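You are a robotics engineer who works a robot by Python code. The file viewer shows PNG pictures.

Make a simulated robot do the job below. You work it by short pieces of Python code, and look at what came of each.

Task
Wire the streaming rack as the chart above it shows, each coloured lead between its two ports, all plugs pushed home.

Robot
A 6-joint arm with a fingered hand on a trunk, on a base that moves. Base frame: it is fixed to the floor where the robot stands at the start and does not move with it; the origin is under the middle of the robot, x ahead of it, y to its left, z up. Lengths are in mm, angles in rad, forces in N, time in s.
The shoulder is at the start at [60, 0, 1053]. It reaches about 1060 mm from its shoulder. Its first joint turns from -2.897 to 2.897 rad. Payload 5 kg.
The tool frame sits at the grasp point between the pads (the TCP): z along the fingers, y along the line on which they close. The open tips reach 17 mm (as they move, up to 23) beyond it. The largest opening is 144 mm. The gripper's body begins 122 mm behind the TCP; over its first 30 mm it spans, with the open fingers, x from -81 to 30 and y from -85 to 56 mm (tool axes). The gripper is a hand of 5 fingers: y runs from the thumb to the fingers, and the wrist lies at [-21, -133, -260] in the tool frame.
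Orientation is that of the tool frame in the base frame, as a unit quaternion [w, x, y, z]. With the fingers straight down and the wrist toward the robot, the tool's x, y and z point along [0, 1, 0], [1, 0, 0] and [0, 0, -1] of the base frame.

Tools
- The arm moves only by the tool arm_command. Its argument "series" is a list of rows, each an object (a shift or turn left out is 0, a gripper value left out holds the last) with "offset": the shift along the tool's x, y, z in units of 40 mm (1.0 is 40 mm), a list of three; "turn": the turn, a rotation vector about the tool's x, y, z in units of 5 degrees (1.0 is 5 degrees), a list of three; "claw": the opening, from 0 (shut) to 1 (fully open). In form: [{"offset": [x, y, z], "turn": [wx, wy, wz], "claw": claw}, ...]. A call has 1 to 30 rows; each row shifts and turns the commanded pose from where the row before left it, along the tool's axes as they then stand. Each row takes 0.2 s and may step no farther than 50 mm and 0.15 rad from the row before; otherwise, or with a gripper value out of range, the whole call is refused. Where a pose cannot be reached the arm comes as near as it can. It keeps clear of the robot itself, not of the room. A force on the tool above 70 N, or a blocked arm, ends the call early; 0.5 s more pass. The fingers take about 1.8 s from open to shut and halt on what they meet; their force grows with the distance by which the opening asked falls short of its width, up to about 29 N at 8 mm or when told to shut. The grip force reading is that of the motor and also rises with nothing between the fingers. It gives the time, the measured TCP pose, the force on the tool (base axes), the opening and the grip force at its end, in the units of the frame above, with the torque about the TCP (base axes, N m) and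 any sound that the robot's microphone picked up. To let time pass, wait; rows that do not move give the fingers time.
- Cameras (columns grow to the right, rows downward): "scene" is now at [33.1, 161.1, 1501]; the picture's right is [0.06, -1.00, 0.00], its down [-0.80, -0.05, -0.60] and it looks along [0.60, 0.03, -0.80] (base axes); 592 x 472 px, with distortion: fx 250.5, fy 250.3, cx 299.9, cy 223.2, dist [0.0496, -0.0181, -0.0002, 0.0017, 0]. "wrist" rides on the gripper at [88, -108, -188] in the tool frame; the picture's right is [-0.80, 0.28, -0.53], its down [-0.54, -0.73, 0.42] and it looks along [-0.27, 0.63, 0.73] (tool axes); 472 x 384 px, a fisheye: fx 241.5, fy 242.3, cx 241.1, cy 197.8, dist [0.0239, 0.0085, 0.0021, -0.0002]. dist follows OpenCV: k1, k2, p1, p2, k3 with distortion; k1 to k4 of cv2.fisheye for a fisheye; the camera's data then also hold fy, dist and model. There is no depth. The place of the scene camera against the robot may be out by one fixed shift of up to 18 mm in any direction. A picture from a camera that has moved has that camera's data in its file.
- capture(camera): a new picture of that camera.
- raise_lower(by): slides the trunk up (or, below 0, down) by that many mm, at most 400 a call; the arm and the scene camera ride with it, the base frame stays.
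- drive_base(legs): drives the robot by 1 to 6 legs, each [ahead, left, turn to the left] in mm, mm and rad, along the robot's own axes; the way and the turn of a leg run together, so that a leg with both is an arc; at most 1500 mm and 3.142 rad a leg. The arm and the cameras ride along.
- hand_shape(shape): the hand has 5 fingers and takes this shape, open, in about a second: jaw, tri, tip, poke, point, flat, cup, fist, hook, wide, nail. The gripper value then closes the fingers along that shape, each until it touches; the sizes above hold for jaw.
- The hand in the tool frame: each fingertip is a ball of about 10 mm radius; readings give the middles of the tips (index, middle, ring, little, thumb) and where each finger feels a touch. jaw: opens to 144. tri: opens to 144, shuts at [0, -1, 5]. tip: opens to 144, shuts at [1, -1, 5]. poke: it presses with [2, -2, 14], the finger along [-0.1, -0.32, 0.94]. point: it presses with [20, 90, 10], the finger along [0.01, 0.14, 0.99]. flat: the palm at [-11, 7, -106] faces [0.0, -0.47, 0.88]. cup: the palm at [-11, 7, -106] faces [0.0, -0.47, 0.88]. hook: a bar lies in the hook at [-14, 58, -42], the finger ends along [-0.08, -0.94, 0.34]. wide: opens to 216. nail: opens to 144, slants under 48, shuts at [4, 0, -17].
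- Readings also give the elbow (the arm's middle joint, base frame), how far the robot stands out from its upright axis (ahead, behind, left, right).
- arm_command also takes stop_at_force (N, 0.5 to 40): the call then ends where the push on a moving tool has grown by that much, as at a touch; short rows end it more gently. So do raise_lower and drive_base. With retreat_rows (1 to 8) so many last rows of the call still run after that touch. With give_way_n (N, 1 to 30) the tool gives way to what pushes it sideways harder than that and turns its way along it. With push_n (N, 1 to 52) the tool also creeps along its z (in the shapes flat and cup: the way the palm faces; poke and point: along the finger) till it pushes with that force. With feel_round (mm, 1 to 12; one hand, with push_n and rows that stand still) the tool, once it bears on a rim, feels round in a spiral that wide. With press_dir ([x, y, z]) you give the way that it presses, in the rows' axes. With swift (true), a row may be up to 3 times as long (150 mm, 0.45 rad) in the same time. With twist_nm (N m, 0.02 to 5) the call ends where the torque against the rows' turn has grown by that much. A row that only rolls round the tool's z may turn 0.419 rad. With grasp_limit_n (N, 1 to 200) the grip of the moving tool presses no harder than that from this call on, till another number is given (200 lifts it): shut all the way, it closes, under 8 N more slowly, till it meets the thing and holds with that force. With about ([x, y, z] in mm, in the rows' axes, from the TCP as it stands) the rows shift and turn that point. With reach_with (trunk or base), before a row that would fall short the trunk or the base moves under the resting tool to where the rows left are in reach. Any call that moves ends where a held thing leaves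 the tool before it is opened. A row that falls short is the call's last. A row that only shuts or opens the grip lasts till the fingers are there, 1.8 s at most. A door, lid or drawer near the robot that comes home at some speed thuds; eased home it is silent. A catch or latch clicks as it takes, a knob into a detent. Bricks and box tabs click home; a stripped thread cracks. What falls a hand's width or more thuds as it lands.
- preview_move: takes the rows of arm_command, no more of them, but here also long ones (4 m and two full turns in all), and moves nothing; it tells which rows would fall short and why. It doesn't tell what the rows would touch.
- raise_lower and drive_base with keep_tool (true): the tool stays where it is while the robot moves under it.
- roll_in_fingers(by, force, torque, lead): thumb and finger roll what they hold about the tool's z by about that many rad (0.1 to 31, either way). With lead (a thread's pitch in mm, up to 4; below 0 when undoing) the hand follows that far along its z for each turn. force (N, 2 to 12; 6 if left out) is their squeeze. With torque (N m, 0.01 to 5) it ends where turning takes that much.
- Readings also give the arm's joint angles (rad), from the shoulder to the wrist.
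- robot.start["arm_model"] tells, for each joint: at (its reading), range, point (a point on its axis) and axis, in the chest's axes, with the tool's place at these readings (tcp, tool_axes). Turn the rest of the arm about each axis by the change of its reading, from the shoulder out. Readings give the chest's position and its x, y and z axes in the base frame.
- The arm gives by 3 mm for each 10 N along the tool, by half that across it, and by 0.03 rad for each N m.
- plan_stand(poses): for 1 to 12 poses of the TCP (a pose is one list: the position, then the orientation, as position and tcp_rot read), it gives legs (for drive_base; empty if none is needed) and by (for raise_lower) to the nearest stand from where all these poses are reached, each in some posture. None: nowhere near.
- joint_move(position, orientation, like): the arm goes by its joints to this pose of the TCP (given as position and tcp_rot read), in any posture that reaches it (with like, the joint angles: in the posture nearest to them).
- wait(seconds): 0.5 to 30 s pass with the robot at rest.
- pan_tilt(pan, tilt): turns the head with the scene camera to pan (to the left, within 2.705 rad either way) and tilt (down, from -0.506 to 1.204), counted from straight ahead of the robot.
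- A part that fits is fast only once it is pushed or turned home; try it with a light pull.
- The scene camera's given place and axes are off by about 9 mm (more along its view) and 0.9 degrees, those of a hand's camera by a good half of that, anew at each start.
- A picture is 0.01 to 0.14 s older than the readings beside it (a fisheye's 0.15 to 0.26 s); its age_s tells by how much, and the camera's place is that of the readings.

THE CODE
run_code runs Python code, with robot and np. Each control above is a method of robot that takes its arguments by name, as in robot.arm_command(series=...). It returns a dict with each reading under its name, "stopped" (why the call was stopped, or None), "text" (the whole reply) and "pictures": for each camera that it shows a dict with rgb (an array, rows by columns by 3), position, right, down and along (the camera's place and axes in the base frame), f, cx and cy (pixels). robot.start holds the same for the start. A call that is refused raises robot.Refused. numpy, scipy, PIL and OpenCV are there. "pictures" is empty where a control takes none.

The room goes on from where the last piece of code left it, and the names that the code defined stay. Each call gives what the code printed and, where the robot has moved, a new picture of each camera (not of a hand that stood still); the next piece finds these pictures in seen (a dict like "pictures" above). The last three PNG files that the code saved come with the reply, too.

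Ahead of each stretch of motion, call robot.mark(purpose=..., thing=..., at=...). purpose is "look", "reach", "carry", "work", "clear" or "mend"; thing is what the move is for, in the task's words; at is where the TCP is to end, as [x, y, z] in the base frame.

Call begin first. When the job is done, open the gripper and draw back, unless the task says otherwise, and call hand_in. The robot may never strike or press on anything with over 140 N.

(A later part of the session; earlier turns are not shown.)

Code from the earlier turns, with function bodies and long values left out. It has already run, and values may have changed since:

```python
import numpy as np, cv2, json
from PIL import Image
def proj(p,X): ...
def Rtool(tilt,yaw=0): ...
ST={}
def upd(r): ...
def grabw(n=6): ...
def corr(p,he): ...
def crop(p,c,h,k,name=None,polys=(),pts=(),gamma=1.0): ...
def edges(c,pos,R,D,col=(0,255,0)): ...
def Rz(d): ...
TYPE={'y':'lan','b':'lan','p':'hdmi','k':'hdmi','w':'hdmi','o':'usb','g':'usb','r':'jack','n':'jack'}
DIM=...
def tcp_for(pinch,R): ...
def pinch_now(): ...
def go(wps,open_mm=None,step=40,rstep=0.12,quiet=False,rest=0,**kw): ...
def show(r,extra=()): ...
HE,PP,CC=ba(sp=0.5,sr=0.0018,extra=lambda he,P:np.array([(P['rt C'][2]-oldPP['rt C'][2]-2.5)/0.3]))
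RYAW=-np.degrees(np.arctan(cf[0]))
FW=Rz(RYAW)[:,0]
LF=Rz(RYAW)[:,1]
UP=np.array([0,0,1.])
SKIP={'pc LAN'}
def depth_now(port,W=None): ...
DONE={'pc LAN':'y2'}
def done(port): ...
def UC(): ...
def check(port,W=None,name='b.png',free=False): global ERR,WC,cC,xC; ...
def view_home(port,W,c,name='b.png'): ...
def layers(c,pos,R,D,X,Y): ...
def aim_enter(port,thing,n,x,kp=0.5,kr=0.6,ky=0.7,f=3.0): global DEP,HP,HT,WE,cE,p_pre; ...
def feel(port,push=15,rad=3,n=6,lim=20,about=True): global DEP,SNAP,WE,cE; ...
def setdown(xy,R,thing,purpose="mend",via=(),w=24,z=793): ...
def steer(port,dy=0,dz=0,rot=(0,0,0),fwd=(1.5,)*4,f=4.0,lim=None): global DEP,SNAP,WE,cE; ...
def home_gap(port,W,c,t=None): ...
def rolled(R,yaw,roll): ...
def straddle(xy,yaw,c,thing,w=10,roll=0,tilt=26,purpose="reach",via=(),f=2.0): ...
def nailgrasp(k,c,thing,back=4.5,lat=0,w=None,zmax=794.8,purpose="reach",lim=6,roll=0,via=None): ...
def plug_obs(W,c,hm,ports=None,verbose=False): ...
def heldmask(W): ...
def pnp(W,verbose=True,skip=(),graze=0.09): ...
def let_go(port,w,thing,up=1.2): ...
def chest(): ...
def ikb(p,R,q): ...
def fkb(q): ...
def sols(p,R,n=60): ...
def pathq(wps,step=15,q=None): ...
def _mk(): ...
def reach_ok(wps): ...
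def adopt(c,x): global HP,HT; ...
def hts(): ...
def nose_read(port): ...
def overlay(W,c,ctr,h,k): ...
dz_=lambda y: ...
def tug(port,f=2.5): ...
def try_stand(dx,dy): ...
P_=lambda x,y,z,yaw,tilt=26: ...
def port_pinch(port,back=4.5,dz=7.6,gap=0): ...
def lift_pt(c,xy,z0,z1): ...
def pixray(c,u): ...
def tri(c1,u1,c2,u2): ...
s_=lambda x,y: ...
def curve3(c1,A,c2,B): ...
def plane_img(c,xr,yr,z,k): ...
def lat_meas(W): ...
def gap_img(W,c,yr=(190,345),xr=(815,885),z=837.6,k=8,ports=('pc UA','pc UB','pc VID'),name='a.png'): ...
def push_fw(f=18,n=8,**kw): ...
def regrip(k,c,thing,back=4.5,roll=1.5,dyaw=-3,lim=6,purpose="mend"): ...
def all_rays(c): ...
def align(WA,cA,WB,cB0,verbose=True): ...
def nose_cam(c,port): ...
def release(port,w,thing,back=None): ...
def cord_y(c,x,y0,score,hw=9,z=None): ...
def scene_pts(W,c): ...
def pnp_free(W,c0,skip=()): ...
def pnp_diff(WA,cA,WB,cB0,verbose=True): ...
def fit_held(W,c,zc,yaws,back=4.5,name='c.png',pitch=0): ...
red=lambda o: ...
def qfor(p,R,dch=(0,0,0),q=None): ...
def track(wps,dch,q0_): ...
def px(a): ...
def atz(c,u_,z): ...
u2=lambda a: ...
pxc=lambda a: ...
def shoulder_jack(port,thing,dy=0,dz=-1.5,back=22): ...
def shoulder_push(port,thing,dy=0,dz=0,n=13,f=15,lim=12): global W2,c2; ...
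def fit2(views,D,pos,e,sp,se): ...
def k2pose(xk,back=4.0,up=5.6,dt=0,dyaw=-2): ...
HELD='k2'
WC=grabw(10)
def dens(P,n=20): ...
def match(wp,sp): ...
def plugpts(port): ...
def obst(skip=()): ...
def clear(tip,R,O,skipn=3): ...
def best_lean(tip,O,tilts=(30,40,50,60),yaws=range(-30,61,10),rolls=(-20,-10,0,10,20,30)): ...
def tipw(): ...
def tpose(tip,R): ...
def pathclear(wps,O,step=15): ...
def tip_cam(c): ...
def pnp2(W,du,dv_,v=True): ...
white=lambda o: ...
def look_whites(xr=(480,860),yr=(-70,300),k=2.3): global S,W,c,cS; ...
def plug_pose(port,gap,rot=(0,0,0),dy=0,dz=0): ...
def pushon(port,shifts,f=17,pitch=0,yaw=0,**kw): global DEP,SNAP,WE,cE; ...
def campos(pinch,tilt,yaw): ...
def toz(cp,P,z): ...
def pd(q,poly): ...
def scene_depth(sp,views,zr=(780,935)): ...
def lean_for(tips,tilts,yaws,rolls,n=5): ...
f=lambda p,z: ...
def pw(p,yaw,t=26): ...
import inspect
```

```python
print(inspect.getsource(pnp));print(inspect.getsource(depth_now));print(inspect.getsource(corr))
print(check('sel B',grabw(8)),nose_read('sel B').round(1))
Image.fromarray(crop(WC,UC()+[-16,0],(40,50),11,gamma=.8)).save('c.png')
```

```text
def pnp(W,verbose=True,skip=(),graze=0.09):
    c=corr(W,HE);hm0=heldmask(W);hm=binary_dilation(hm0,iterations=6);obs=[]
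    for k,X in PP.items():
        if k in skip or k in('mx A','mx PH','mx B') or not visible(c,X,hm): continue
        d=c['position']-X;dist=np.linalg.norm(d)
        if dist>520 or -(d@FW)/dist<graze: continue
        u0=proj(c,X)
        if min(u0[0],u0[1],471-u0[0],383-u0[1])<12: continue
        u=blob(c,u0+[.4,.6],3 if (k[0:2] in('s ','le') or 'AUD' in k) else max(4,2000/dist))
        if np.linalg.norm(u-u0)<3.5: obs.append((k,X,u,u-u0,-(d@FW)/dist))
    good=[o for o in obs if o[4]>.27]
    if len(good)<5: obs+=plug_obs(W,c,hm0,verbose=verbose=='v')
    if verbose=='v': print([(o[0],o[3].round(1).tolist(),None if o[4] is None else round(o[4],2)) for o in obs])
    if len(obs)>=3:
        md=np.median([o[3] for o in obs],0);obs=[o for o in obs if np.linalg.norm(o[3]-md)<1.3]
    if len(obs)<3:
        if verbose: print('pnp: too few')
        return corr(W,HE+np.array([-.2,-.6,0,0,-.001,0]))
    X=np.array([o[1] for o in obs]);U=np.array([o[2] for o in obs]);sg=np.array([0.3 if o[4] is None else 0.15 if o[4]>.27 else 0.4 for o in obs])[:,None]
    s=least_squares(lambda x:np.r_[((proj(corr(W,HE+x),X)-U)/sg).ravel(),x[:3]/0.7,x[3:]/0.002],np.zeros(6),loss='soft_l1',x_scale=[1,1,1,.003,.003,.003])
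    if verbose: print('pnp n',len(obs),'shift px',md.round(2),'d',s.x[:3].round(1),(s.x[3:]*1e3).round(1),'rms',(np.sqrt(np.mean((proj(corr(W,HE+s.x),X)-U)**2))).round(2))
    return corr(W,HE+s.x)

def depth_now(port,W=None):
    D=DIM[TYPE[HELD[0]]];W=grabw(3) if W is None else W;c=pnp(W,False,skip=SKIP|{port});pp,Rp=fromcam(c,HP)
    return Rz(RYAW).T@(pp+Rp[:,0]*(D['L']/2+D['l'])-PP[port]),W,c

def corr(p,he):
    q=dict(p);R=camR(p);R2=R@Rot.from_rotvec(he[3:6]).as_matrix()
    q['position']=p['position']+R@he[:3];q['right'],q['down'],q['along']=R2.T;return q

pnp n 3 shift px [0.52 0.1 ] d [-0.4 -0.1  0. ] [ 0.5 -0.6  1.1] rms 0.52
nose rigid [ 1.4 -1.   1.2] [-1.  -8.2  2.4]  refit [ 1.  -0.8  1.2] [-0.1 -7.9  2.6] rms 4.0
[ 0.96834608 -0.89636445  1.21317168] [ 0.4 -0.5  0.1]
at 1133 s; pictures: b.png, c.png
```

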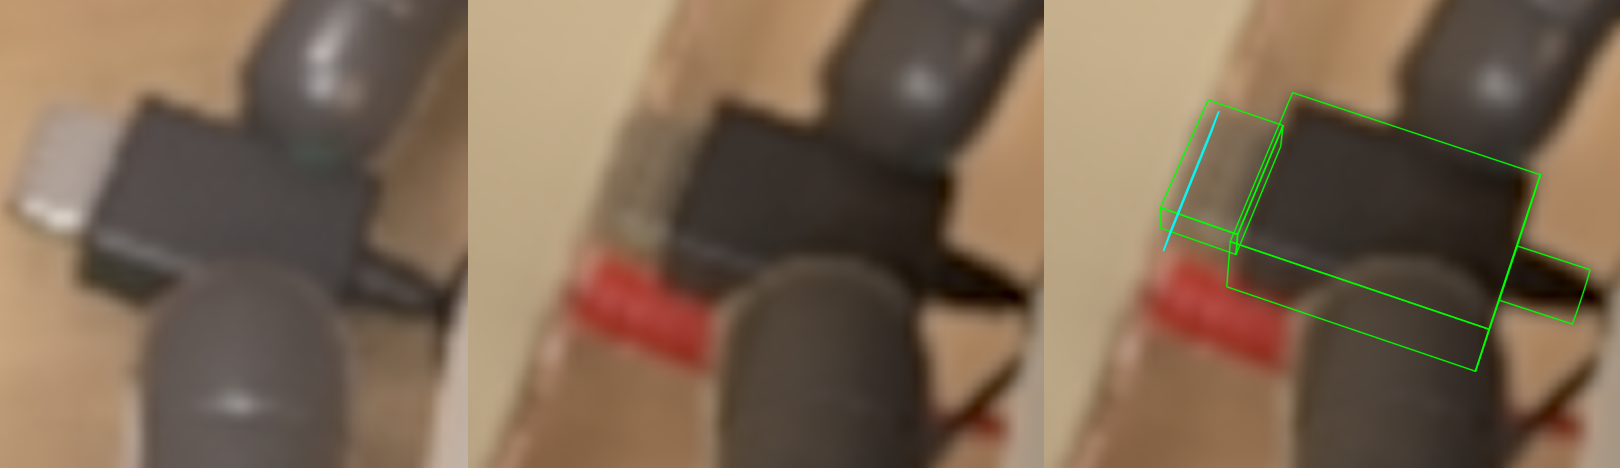

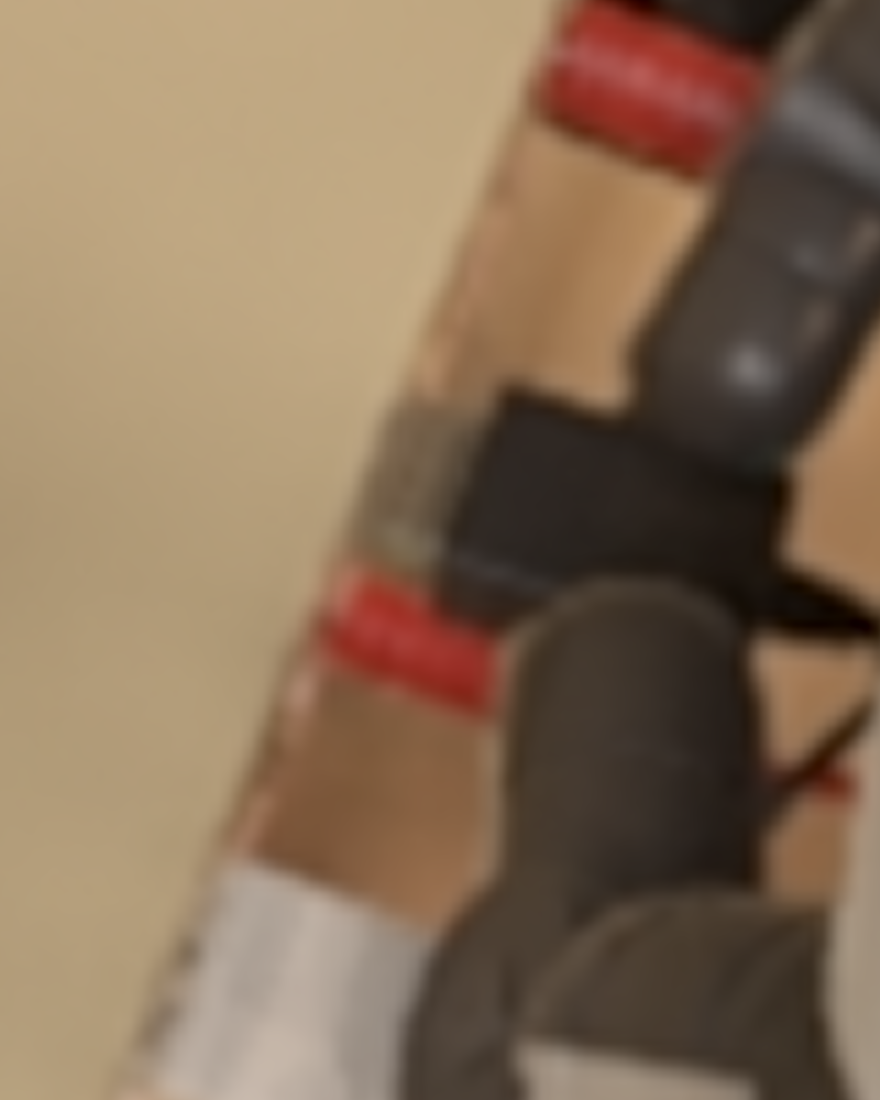

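```python
pushon('sel B',[(0,0)]*6,f=7)
print(pinch_now().round(1),hts())
```

```text
t 1134.4 pinch [848.8  83.7 939.9] tilt 18.2 yaw -0.1 roll -2.4 F [-7.1, 1.2, 2.1] open 14.7 gf 7.8 tips [3.7, 15.1, -16.0] [3.2, -18.9, -18.1] stop None
    mean force: [-5.15, 2.04, 3.26]
    torque: [-0.05, -0.08, 0.02]
    touch: [[3.3, 9.3, -14.9], -, -, -, [2.0, -10.6, -15.8]]
nose [ 3.4 -0.3  0.2] [ 1.4 -1.5  0.1] snap False
fit [856.1  85.9 931.7   4.7  -2.6   2.1] 3.9 rigid [856.6  86.  931.7] [ 0.1 -8.2  2.4]
[848.8  83.7 939.9] [np.float64(14.8), np.float64(15.1)]
at 1134 s; pictures: scene, wrist, b.png
```

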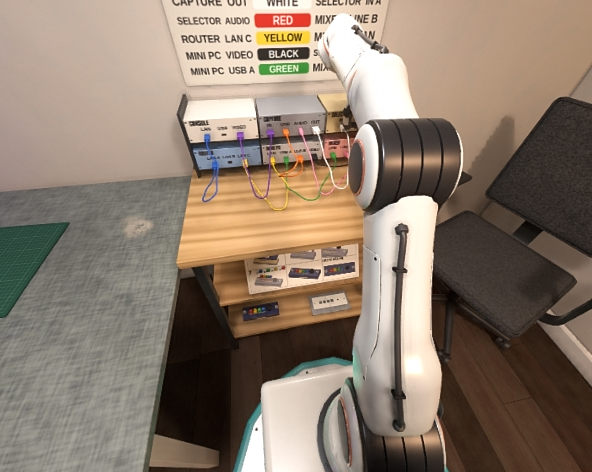

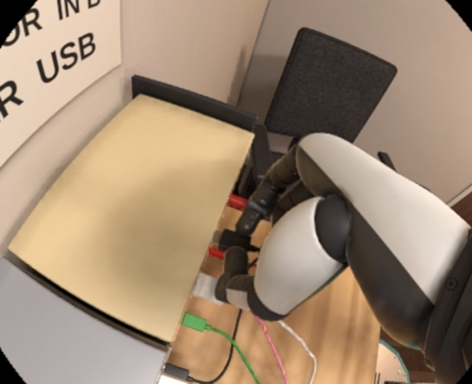

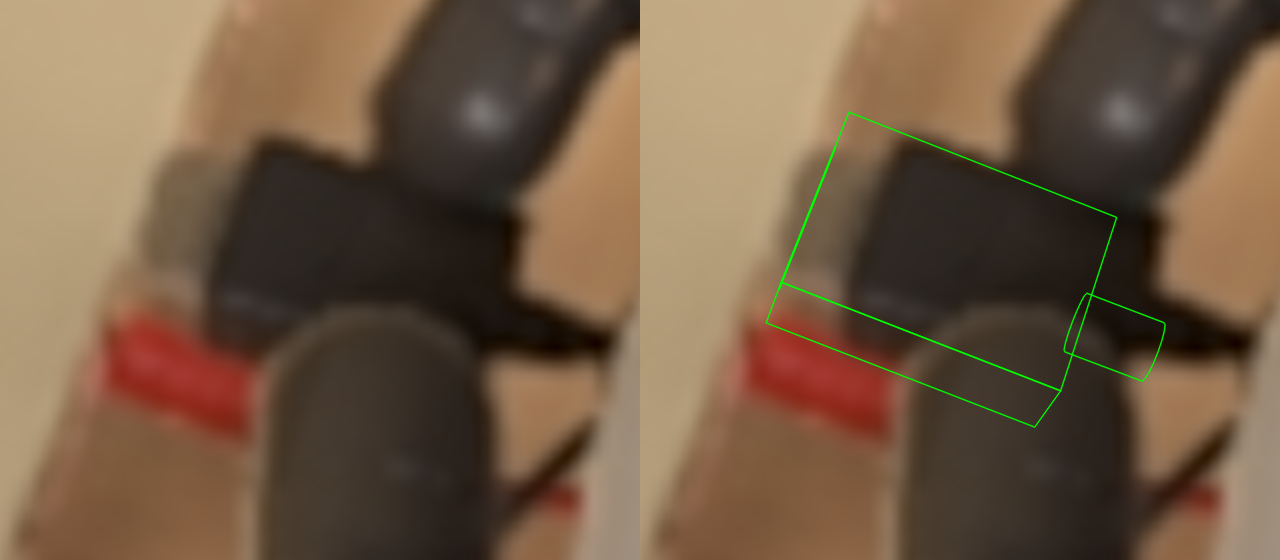

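```python
pushon('sel B',[(0.45,-0.4)]*3+[(0,0)]*3,f=7,pitch=2.5,yaw=-1.2)
print(pinch_now().round(1),hts())
```

```text
t 1135.8 pinch [849.   84.6 940.4] tilt 20.9 yaw -1.2 roll -2.4 F [-9.5, -0.4, 5.0] open 14.6 gf 7.6 tips [4.3, 17.6, -15.4] [3.2, -18.9, -18.1] stop None
    mean force: [-6.68, -0.76, 4.97]
    torque: [-0.15, -0.09, -0.05]
    touch: [[2.9, 9.9, -14.1], -, -, -, [2.6, -13.7, -15.6]]
nose [ 2.6 -0.   0.9] [ 2.1 -1.2  1.9] snap False
fit [854.6  86.5 931.3   3.6  -2.5   0.5] 4.3 rigid [855.7  86.8 931.4] [-1.3 -5.5  2.3]
[849.   84.6 940.4] [np.float64(13.9), np.float64(15.2)]
at 1136 s; pictures: scene, wrist, b.png
```

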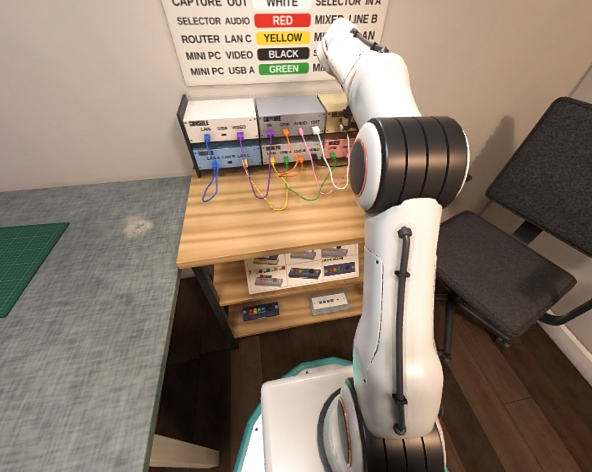

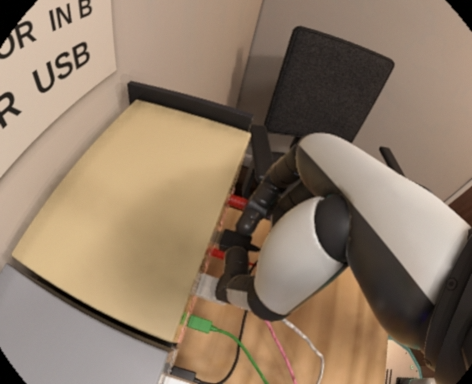

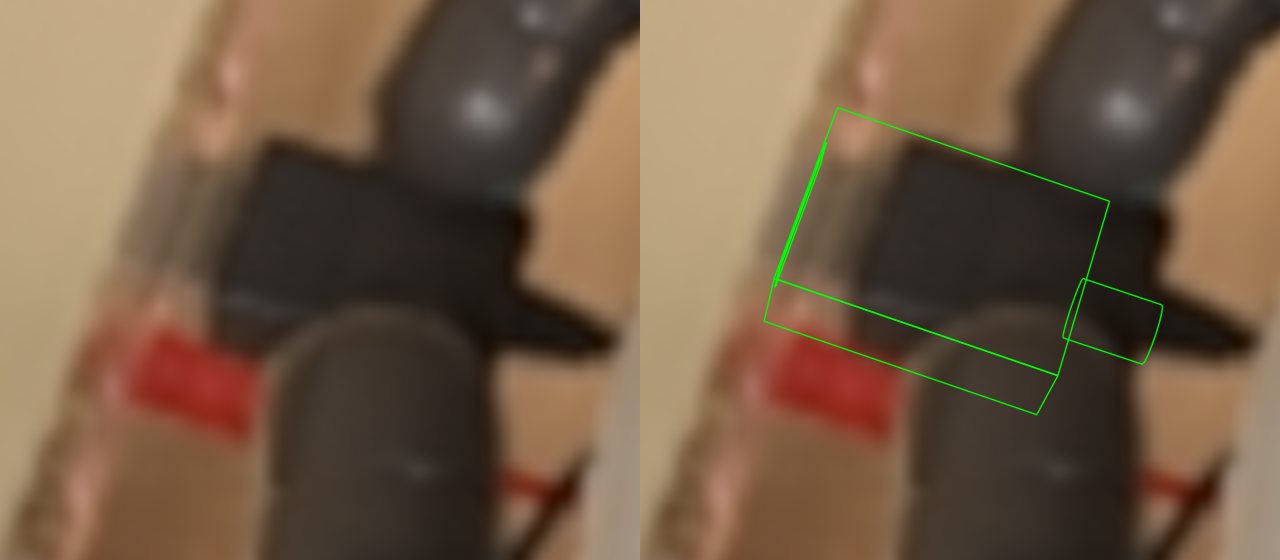

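```python
pushon('sel B',[(0,0)]*2+[(0.25,-0.3)]*3+[(0,0)]*4,f=16,grasp_limit_n=20)
print(pinch_now().round(1),hts())
```

```text
t 1138.0 pinch [850.3  84.5 939.8] tilt 21.2 yaw -1.6 roll -2.3 F [-15.8, -0.5, 6.1] open 14.5 gf 19.6 tips [5.1, 16.6, -16.0] [2.4, -18.1, -19.0] stop None
    mean force: [-14.57, -1.32, 5.57]
    torque: [-0.19, -0.2, -0.05]
    touch: [[3.3, 9.8, -14.1], -, -, -, [1.2, -10.2, -16.1]]
nose [ 5.  -2.4  1.5] [ 3.5 -1.5  1.5] snap False
fit [855.7  83.7 932.    5.3  -6.1   0.9] 4.4 rigid [858.1  84.6 932. ] [-1.6 -5.4  2. ]
[850.3  84.5 939.8] [np.float64(14.1), np.float64(15.0)]
at 1138 s; pictures: scene, wrist, b.png
```

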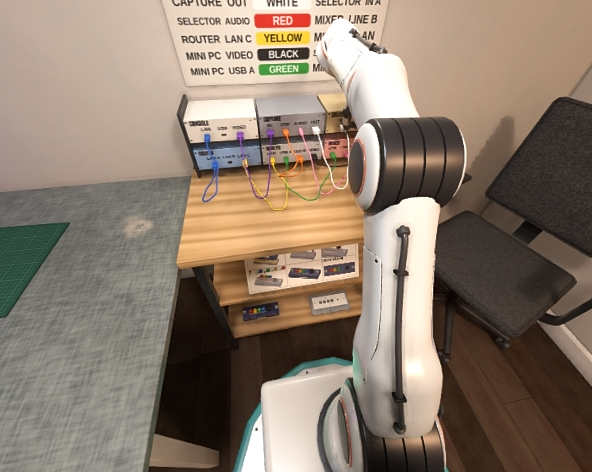

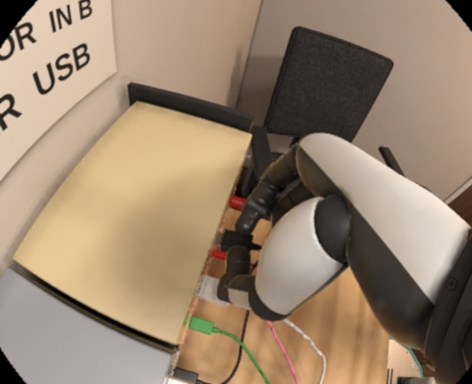

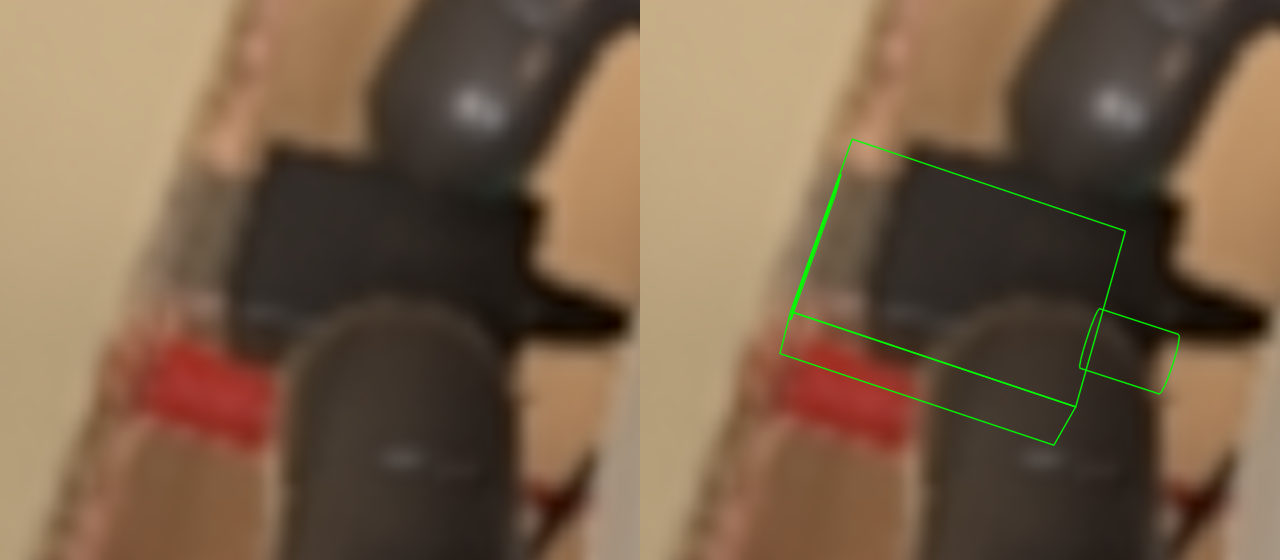

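```python
pushon('sel B',[(0.55,-0.1)]*4+[(0,0)]*4,f=18,yaw=-2.0)
print(pinch_now().round(1),hts())
```

```text
t 1139.8 pinch [852.2  84.5 940.6] tilt 21.4 yaw -3.3 roll -2.4 F [-15.9, -5.1, 6.3] open 14.0 gf 20.4 tips [4.0, 17.2, -16.2] [0.8, -16.7, -18.6] stop None
    mean force: [-16.06, -5.48, 7.44]
    torque: [-0.08, -0.24, -0.07]
    touch: [[1.0, 10.6, -13.1], -, -, -, [-0.2, -10.5, -16.1]]
nose [ 6.3 -1.7  1.4] [ 5.3 -2.4  2.4] snap False
fit [855.9  84.7 931.8   3.1  -8.5   2.2] 3.4 rigid [859.4  86.  931.8] [-3.4 -5.3  2.3]
[852.2  84.5 940.6] [np.float64(12.2), np.float64(14.4)]
at 1140 s; pictures: scene, wrist, b.png
```

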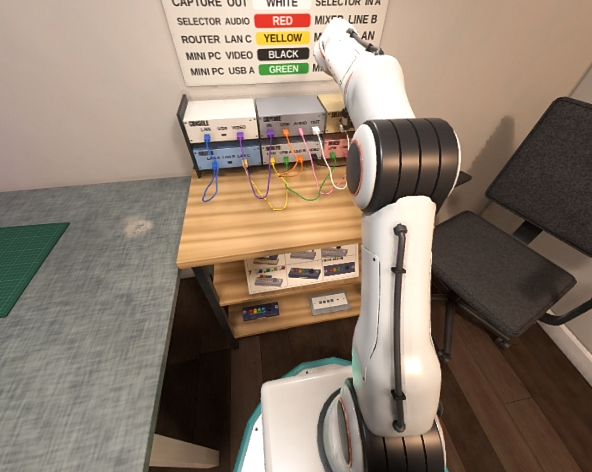

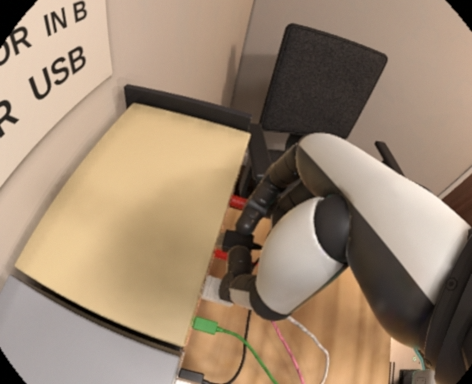

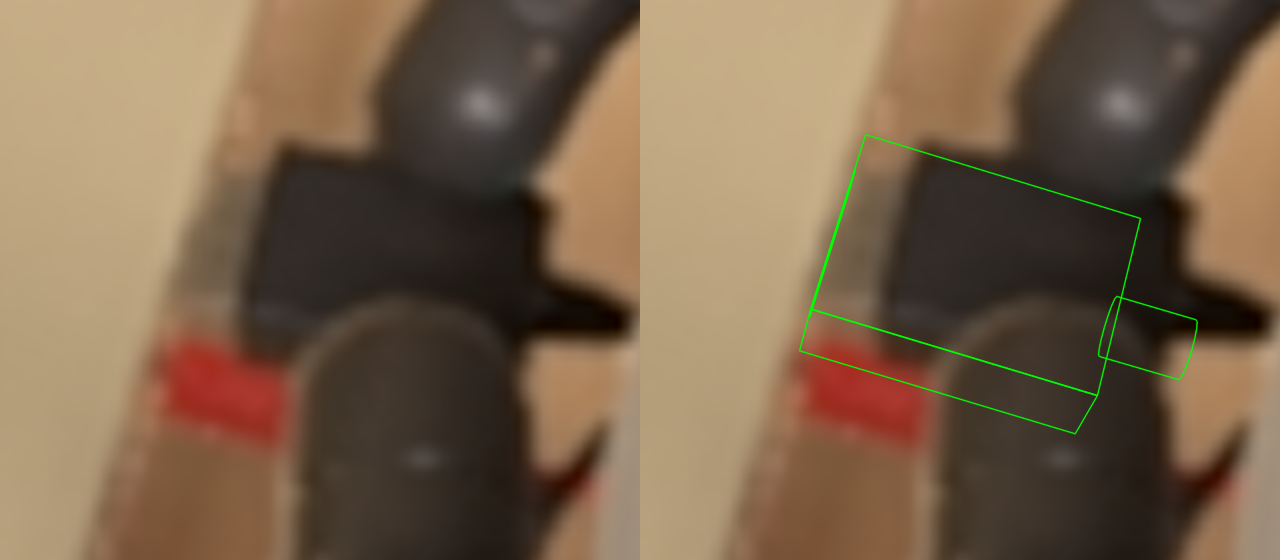

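```python
pushon('sel B',[(-0.3,-0.35)]*3+[(0,0)]*5,f=20,pitch=2.0,grasp_limit_n=27)
print(pinch_now().round(1),hts())
```

```text
t 1141.6 pinch [856.5  86.2 938.8] tilt 23.2 yaw -3.2 roll -2.9 F [-18.5, -4.3, 6.7] open 13.1 gf 26.9 tips [10.3, 16.6, -14.9] [0.1, -16.5, -18.8] stop None
    mean force: [-17.49, -3.3, 6.39]
    torque: [0.02, -0.23, -0.13]
    touch: [[8.2, 11.0, -12.4], -, -, -, [2.9, -11.9, -14.6]]
nose [ 9.9 -2.4  1. ] [10.  -0.8  1.4] snap False
fit [861.1  83.6 930.7  13.8   4.5  -4.3] 6.3 rigid [863.   85.3 930.7] [-3.2 -3.5  2.7]
[856.5  86.2 938.8] [np.float64(14.7), np.float64(14.4)]
at 1142 s; pictures: scene, wrist, b.png
```

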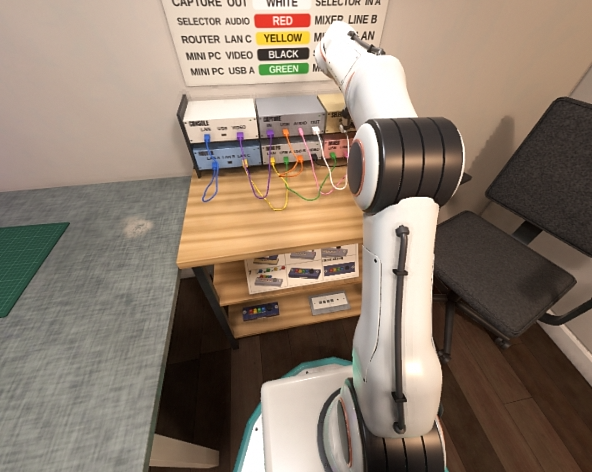

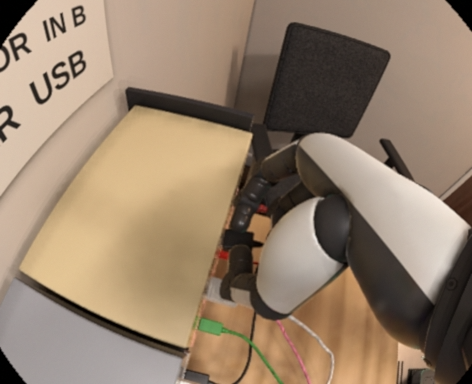

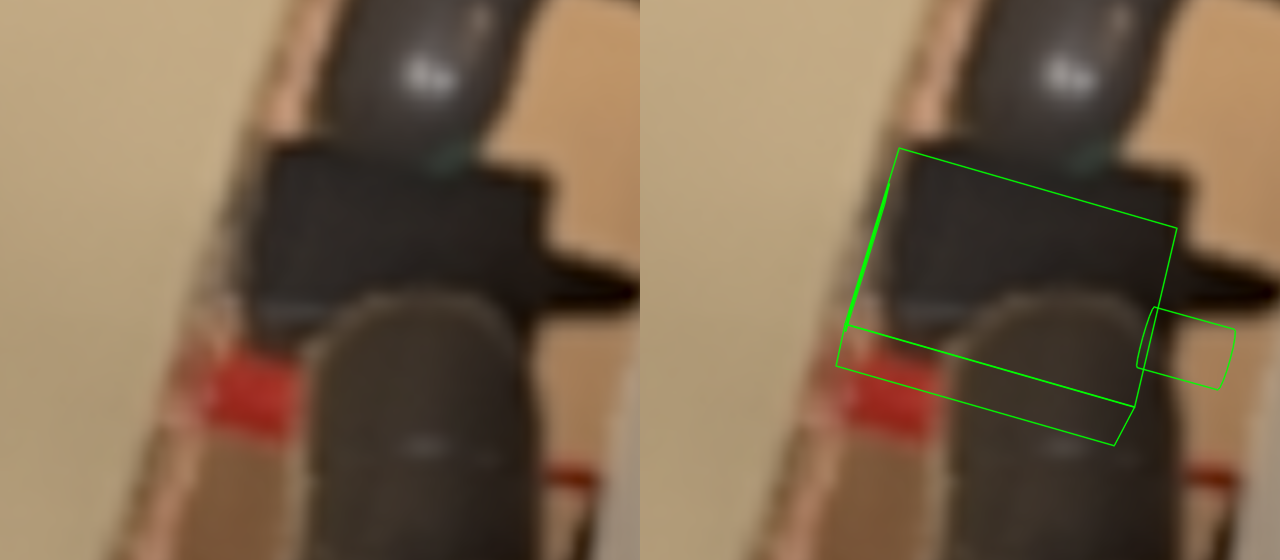

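```python
pushon('sel B',[(0,0)]*1+[(0.6,0.1)]*4+[(0,0)]*3,f=14,grasp_limit_n=15)
print(pinch_now().round(1),hts())
```

```text
t 1143.4 pinch [860.1  86.5 939.5] tilt 23.0 yaw -2.9 roll -2.5 F [-12.4, -4.4, 9.4] open 13.4 gf 14.4 tips [4.0, 17.2, -14.9] [0.6, -17.9, -19.4] stop None
    mean force: [-13.09, -5.81, 8.52]
    torque: [-0.13, -0.14, 0.01]
    touch: [[0.2, 11.0, -9.7], -, -, -, [-2.8, -13.2, -15.8]]
nose [12.7 -0.1  1.7] [13.5 -0.5  2.1] snap False
fit [873.   90.1 931.4  13.   59.7  -8.2] 8.0 rigid [865.7  87.6 931.4] [-3.  -3.6  2.4]
[860.1  86.5 939.5] [np.float64(8.8), np.float64(13.0)]
at 1143 s; pictures: scene, wrist, b.png
```

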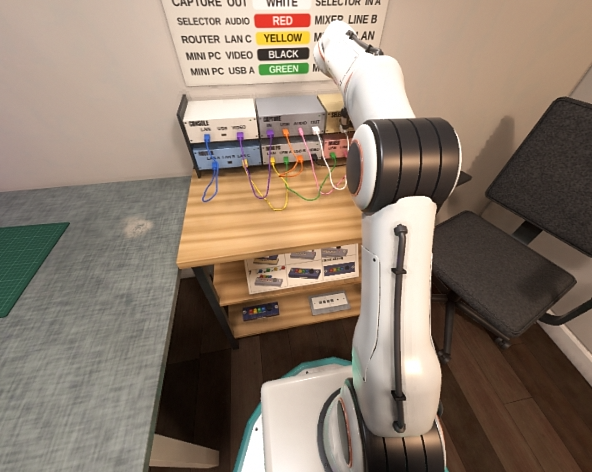

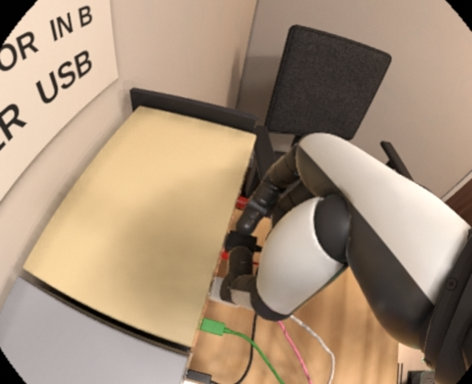

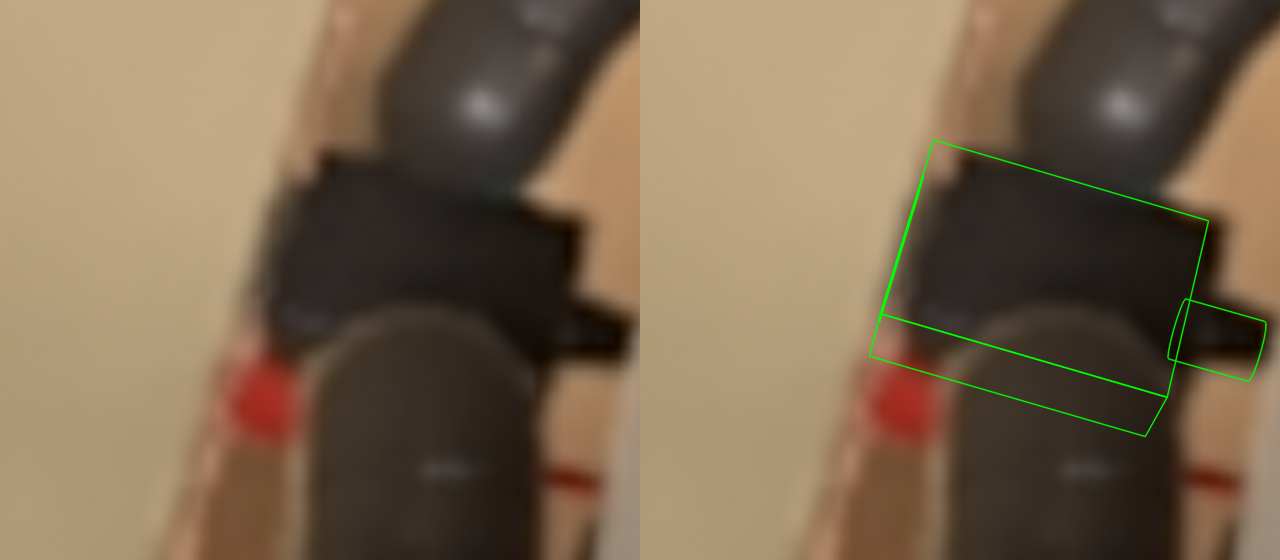

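```python
pushon('sel B',[(-0.3,0.5)]*3+[(0,0)]*4,f=21,grasp_limit_n=20)
print(pinch_now().round(1),hts())
```

```text
t 1145.0 pinch [860.3  87.1 939.6] tilt 22.9 yaw -3.2 roll -2.6 F [-19.6, -3.9, 5.8] open 13.3 gf 19.9 tips [4.3, 18.2, -14.7] [-0.9, -17.0, -19.5] stop None
    mean force: [-18.69, -3.37, 6.05]
    torque: [-0.14, -0.17, -0.11]
    touch: [[-0.1, 11.0, -9.8], -, -, -, [-4.1, -11.7, -13.9]]
    heard: snap
nose [15.1  0.3  2.9] [13.7  0.1  2.1] snap True
fit [873.1  92.2 932.7   9.3  61.5 -10.5] 6.2 rigid [868.2  88.1 932.7] [-3.4 -3.6  2.5]
[860.3  87.1 939.6] [np.float64(8.8), np.float64(10.7)]
at 1145 s; pictures: scene, wrist, b.png
```

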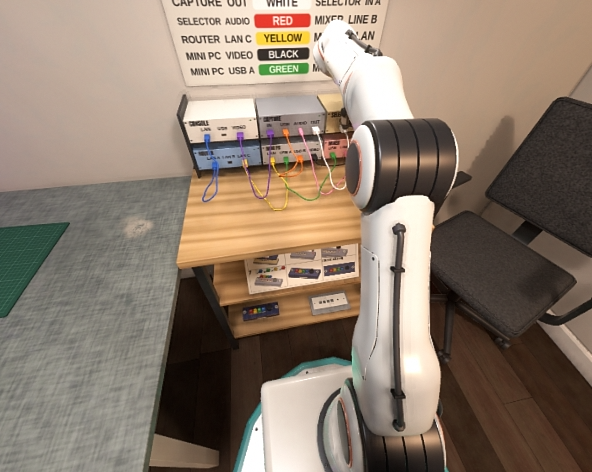

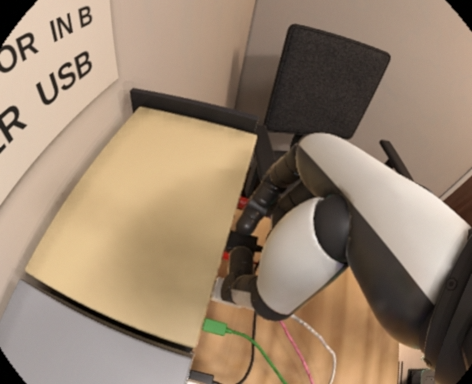

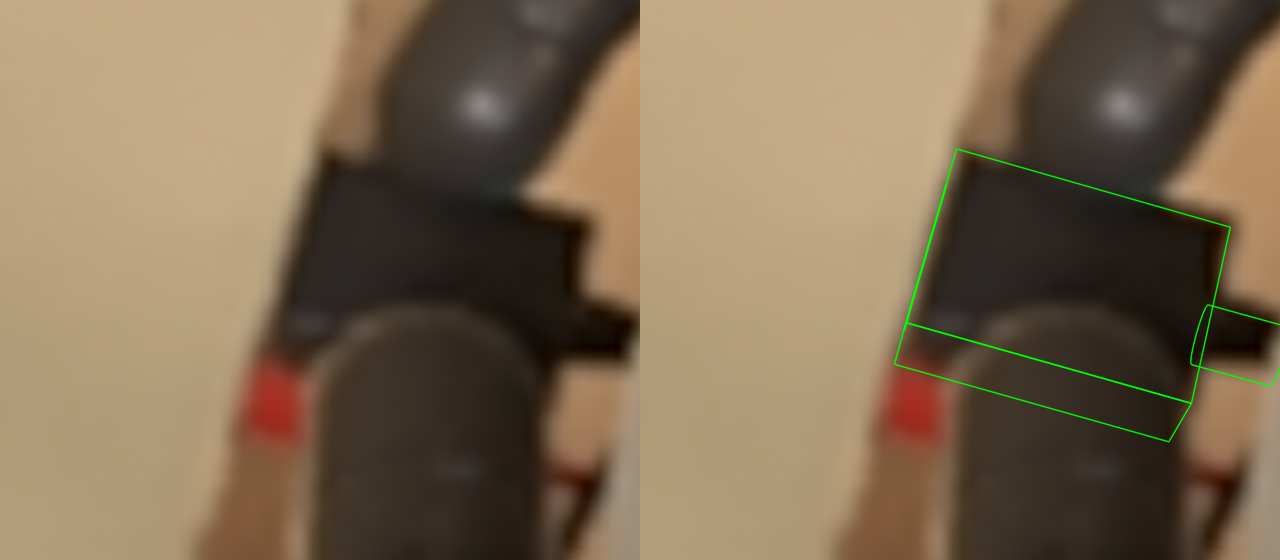

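```python
done('sel B');R=ST['R'].copy()
robot.mark(purpose="clear",thing="black lead's plug in selector port B",at=(ST['p']+[-25,0,25]).round().tolist())
d=-FW*3.0+UP*1.5-LF*0.9
rows=[{'offset':(R.T@d/40).tolist()}]*2+[{'claw':23/144,'offset':(R.T@[0,0,1.5]/40).tolist()},{},{},{}]
r=upd(robot.arm_command(series=rows));show(r)
W=grabw(4);c=pnp(W,skip=SKIP|{'sel B'});view_home('sel B',W,c) if HELD else None
Image.fromarray(crop(W,proj(c,PP['sel B'][None]-FW*12)[0],(45,62),8,gamma=.75)).save('c.png')
```

```text
t 1146.7 pinch [862.9  88.  940.1] tilt 22.6 yaw -3.1 roll -2.8 F [-0.6, 1.2, 3.7] open 22.8 gf 0.1 tips [3.7, 22.2, -15.6] [-0.6, -21.9, -18.7] stop None
    mean force: [-1.8, 0.57, 3.16]
    touch: [[-1.7, 50.2, -13.7], -, -, -, [-5.9, -35.5, -12.2]]
pnp: too few
at 1147 s; pictures: scene, wrist, b.png, c.png
```

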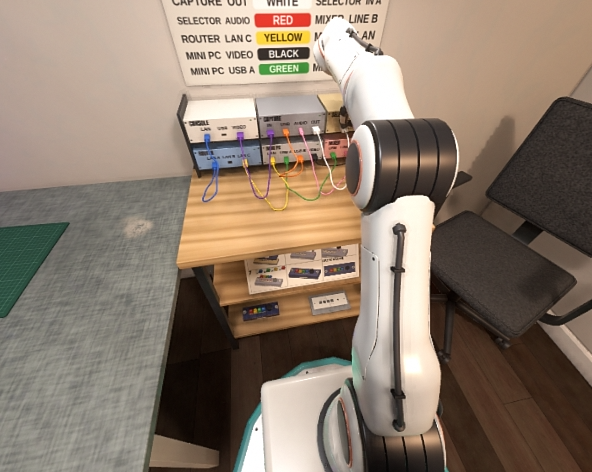

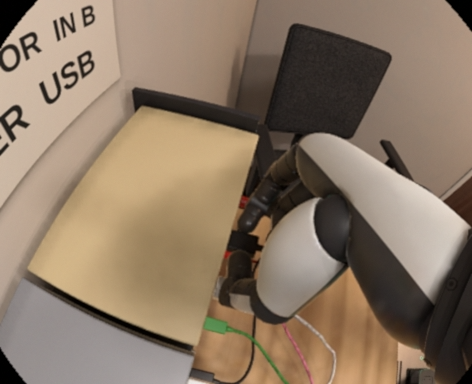

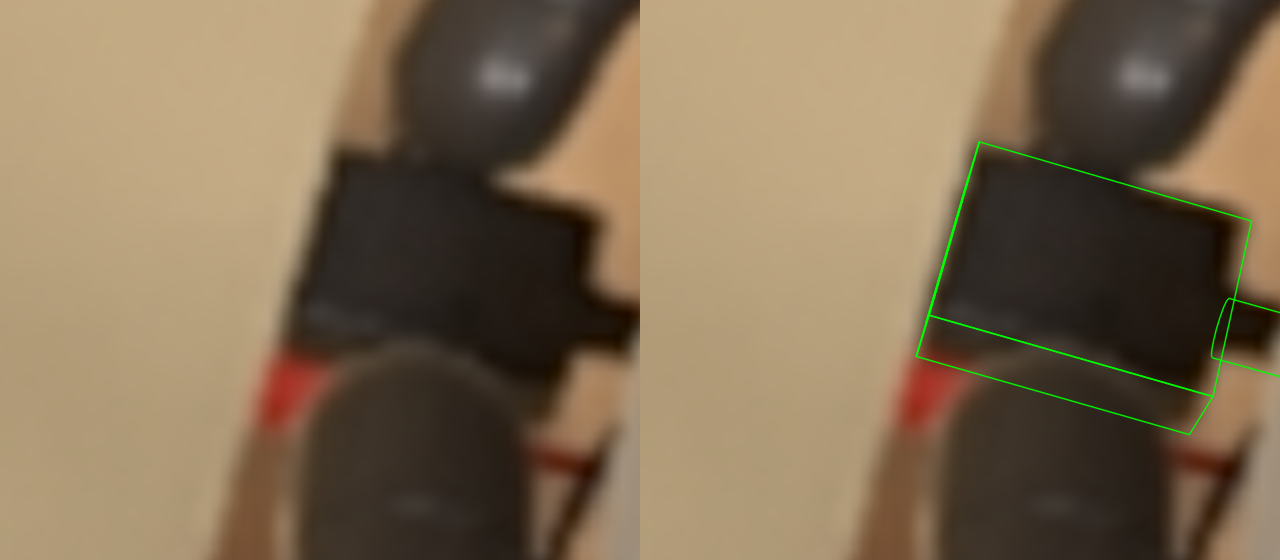

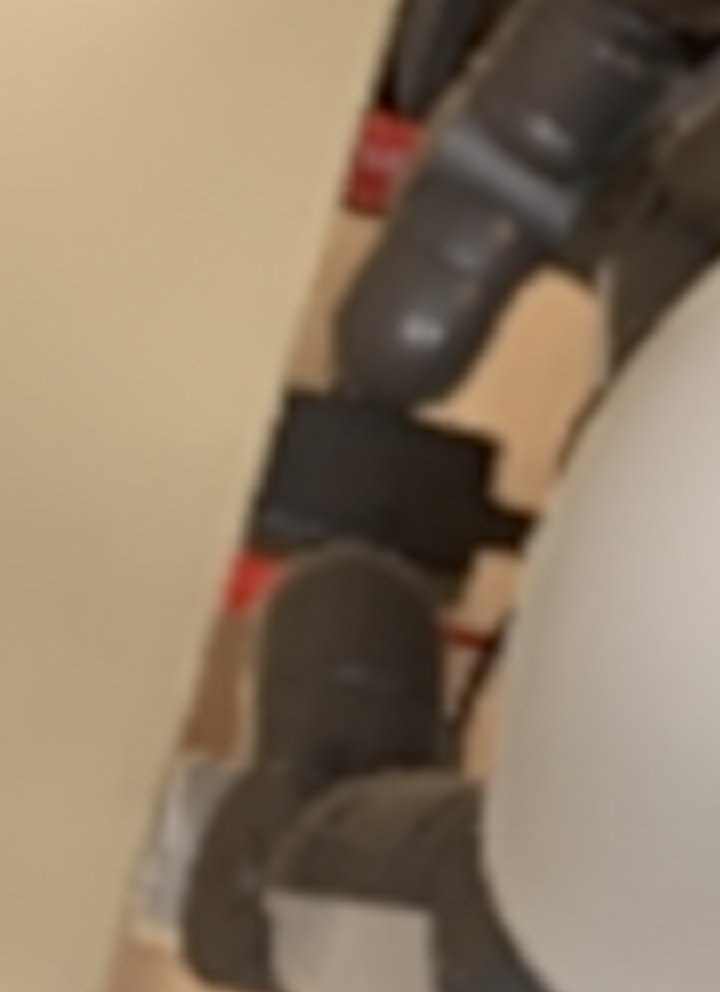

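```python
R=ST['R'].copy();p0=pinch_now()
R2=Rtool(20,0)
tgt=tcp_for(np.array([825,130,982.]),R2)
robot.mark(purpose="clear",thing="the rack's plugs",at=tgt.round().tolist())
wps=[(tcp_for(p0+[-1.5,0,9],R),R),(tcp_for(p0+[-7,0,19],R),R),(tcp_for(p0+[-20,14,34],R),R),(tgt,R2)]
go(wps,grasp_limit_n=10,step=18,rest=1)
W=grabw(6);c=pnp(W,verbose='v')
for k in ['sel B','sel A','sel AUD','cap OUT','cap AUD','pc VID','pc UB','mx B','mx A','mx USB']:
    try: print(k,home_gap(k,W,c))
    except Exception as e: print(k,'err',e)
Image.fromarray(crop(W,proj(c,PP['sel B'][None]-FW*25+LF*20)[0],(70,90),6,gamma=.75)).save('c.png')
```

```text
t 1148.6 pinch [824.5 130.4 981.5] tilt 19.9 yaw 0.2 roll 0.2 F [-0.1, 1.0, -0.1] open 23.6 gf 0.1 tips [3.6, 22.9, -15.6] [2.4, -23.2, -17.4] stop None
   pc VID [ 0.97 -0.6 ] rms 17.6
   mx A [ 0.78 -0.15] rms 5.9
   mx USB [1.07 0.69] rms 5.0
   mx B [1.46 0.44] rms 5.1
   sel AUD [1.26 0.35] rms 9.1
   sel A [1.56 1.7 ] rms 5.7
   cap OUT [2.19 1.32] rms 10.9
   sel B [1.54 0.09] rms 7.3
[('cap AUD', [1.3, -1.1], np.float64(0.13)), ('s pc R0', [-1.5, -2.8], np.float64(0.11)), ('s mx L1', [1.5, 1.9], np.float64(0.09)), ('mx A', [0.8, -0.1], None), ('mx USB', [1.1, 0.7], None), ('mx B', [1.5, 0.4], None), ('sel AUD', [1.3, 0.3], None), ('sel A', [1.6, 1.7], None), ('cap OUT', [2.2, 1.3], None), ('sel B', [1.5, 0.1], None)]
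pnp n 6 shift px [1.4  0.39] d [-1.8 -0.3  0.5] [ 0.2 -0.1  1.1] rms 0.31
sel B (-0.2, 6.1)
sel A (0.2, 5.1)
sel AUD (-0.2, 9.1)
cap OUT (0.8, 10.6)
cap AUD (0.8, 4.9)
pc VID (-0.4, 13.9)
pc UB (1.9, 9.0)
mx B (0.6, 5.0)
mx A (-0.8, 5.9)
mx USB (-0.2, 5.0)
at 1149 s; pictures: scene, wrist, c.png
```

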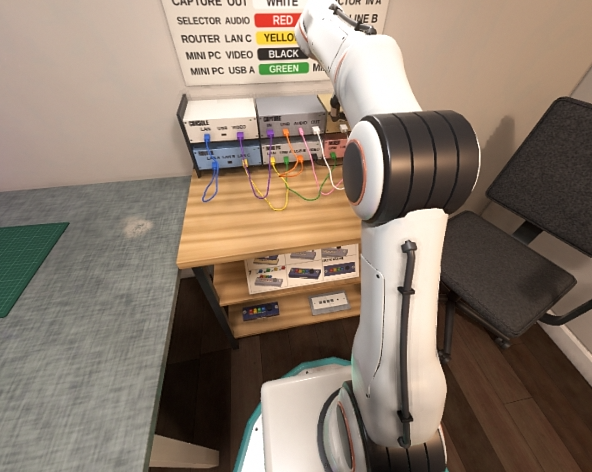

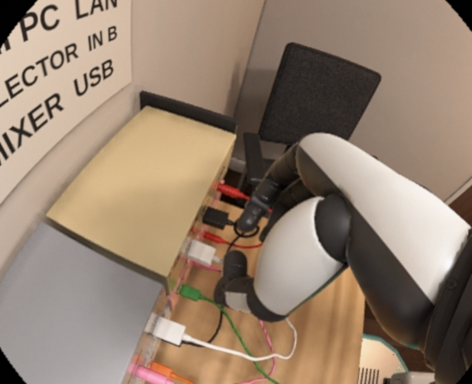

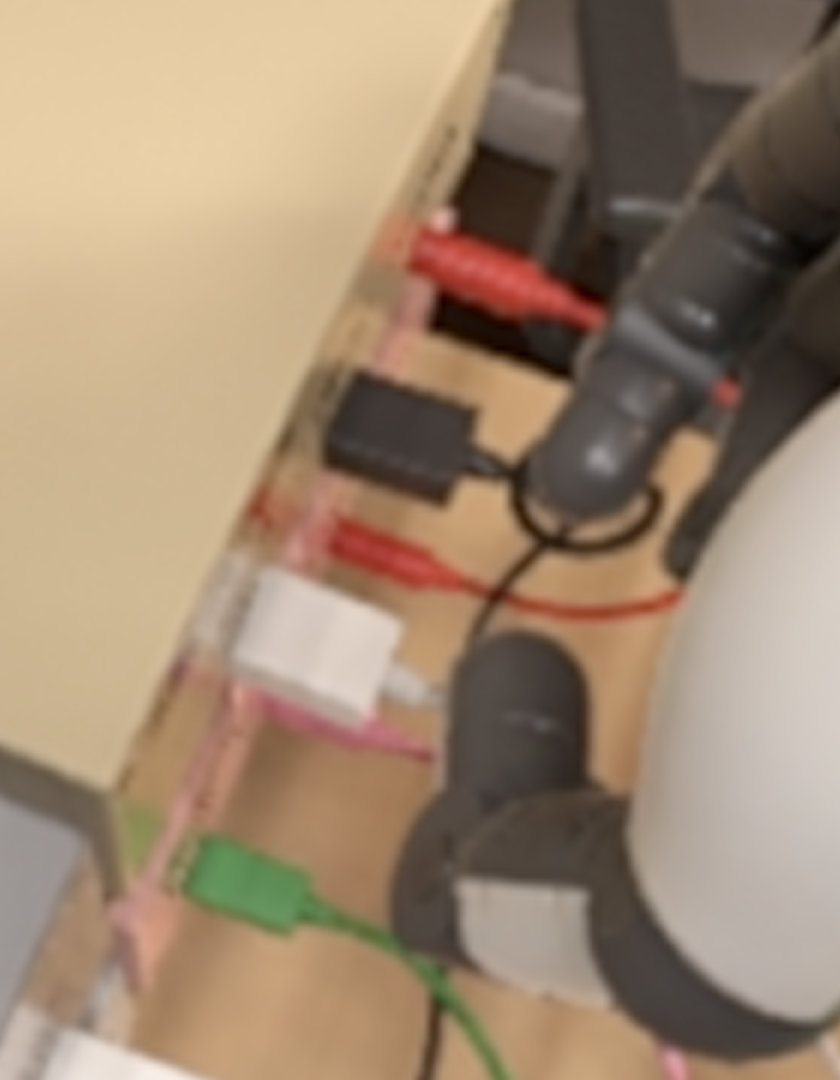

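```python
W0=grabw(16);c0=pnp(W0,False)
r=upd(robot.wait(seconds=10))
W1=grabw(16);c1=pnp(W1,False)
ks=['sel B','sel A','sel AUD','cap OUT','cap AUD','mx B','mx A','mx USB']
for k in ks: print(k,home_gap(k,W0,c0),home_gap(k,W1,c0))
ims=[]
for k in ['sel AUD','sel B','sel A','cap OUT']:
    D={**DIM[TYPE[DONE[k][0]]],'l':0.3};u=proj(c0,(PP[k]-FW*10)[None])[0]
    ims.append(np.vstack([crop(W0,u,(20,16),10,gamma=.7),crop(W1,u,(20,16),10,gamma=.7),crop(W1,u,(20,16),10,gamma=.7,polys=edges(c0,PP[k]-FW*D['L']/2,Rz(RYAW),D))]))
Image.fromarray(np.hstack(ims)).save('c.png')
```

```text
sel B (-0.2, 6.1) (-0.2, 6.1)
sel A (0.2, 5.1) (0.2, 5.1)
sel AUD (-0.2, 9.2) (-0.2, 9.2)
cap OUT (0.8, 10.6) (0.8, 10.6)
cap AUD (1.0, 4.9) (1.0, 4.9)
mx B (0.6, 5.0) (0.6, 5.0)
mx A (-0.8, 5.9) (-0.8, 5.9)
mx USB (-0.2, 5.0) (-0.2, 5.0)
at 1159 s; pictures: scene, wrist, c.png
```

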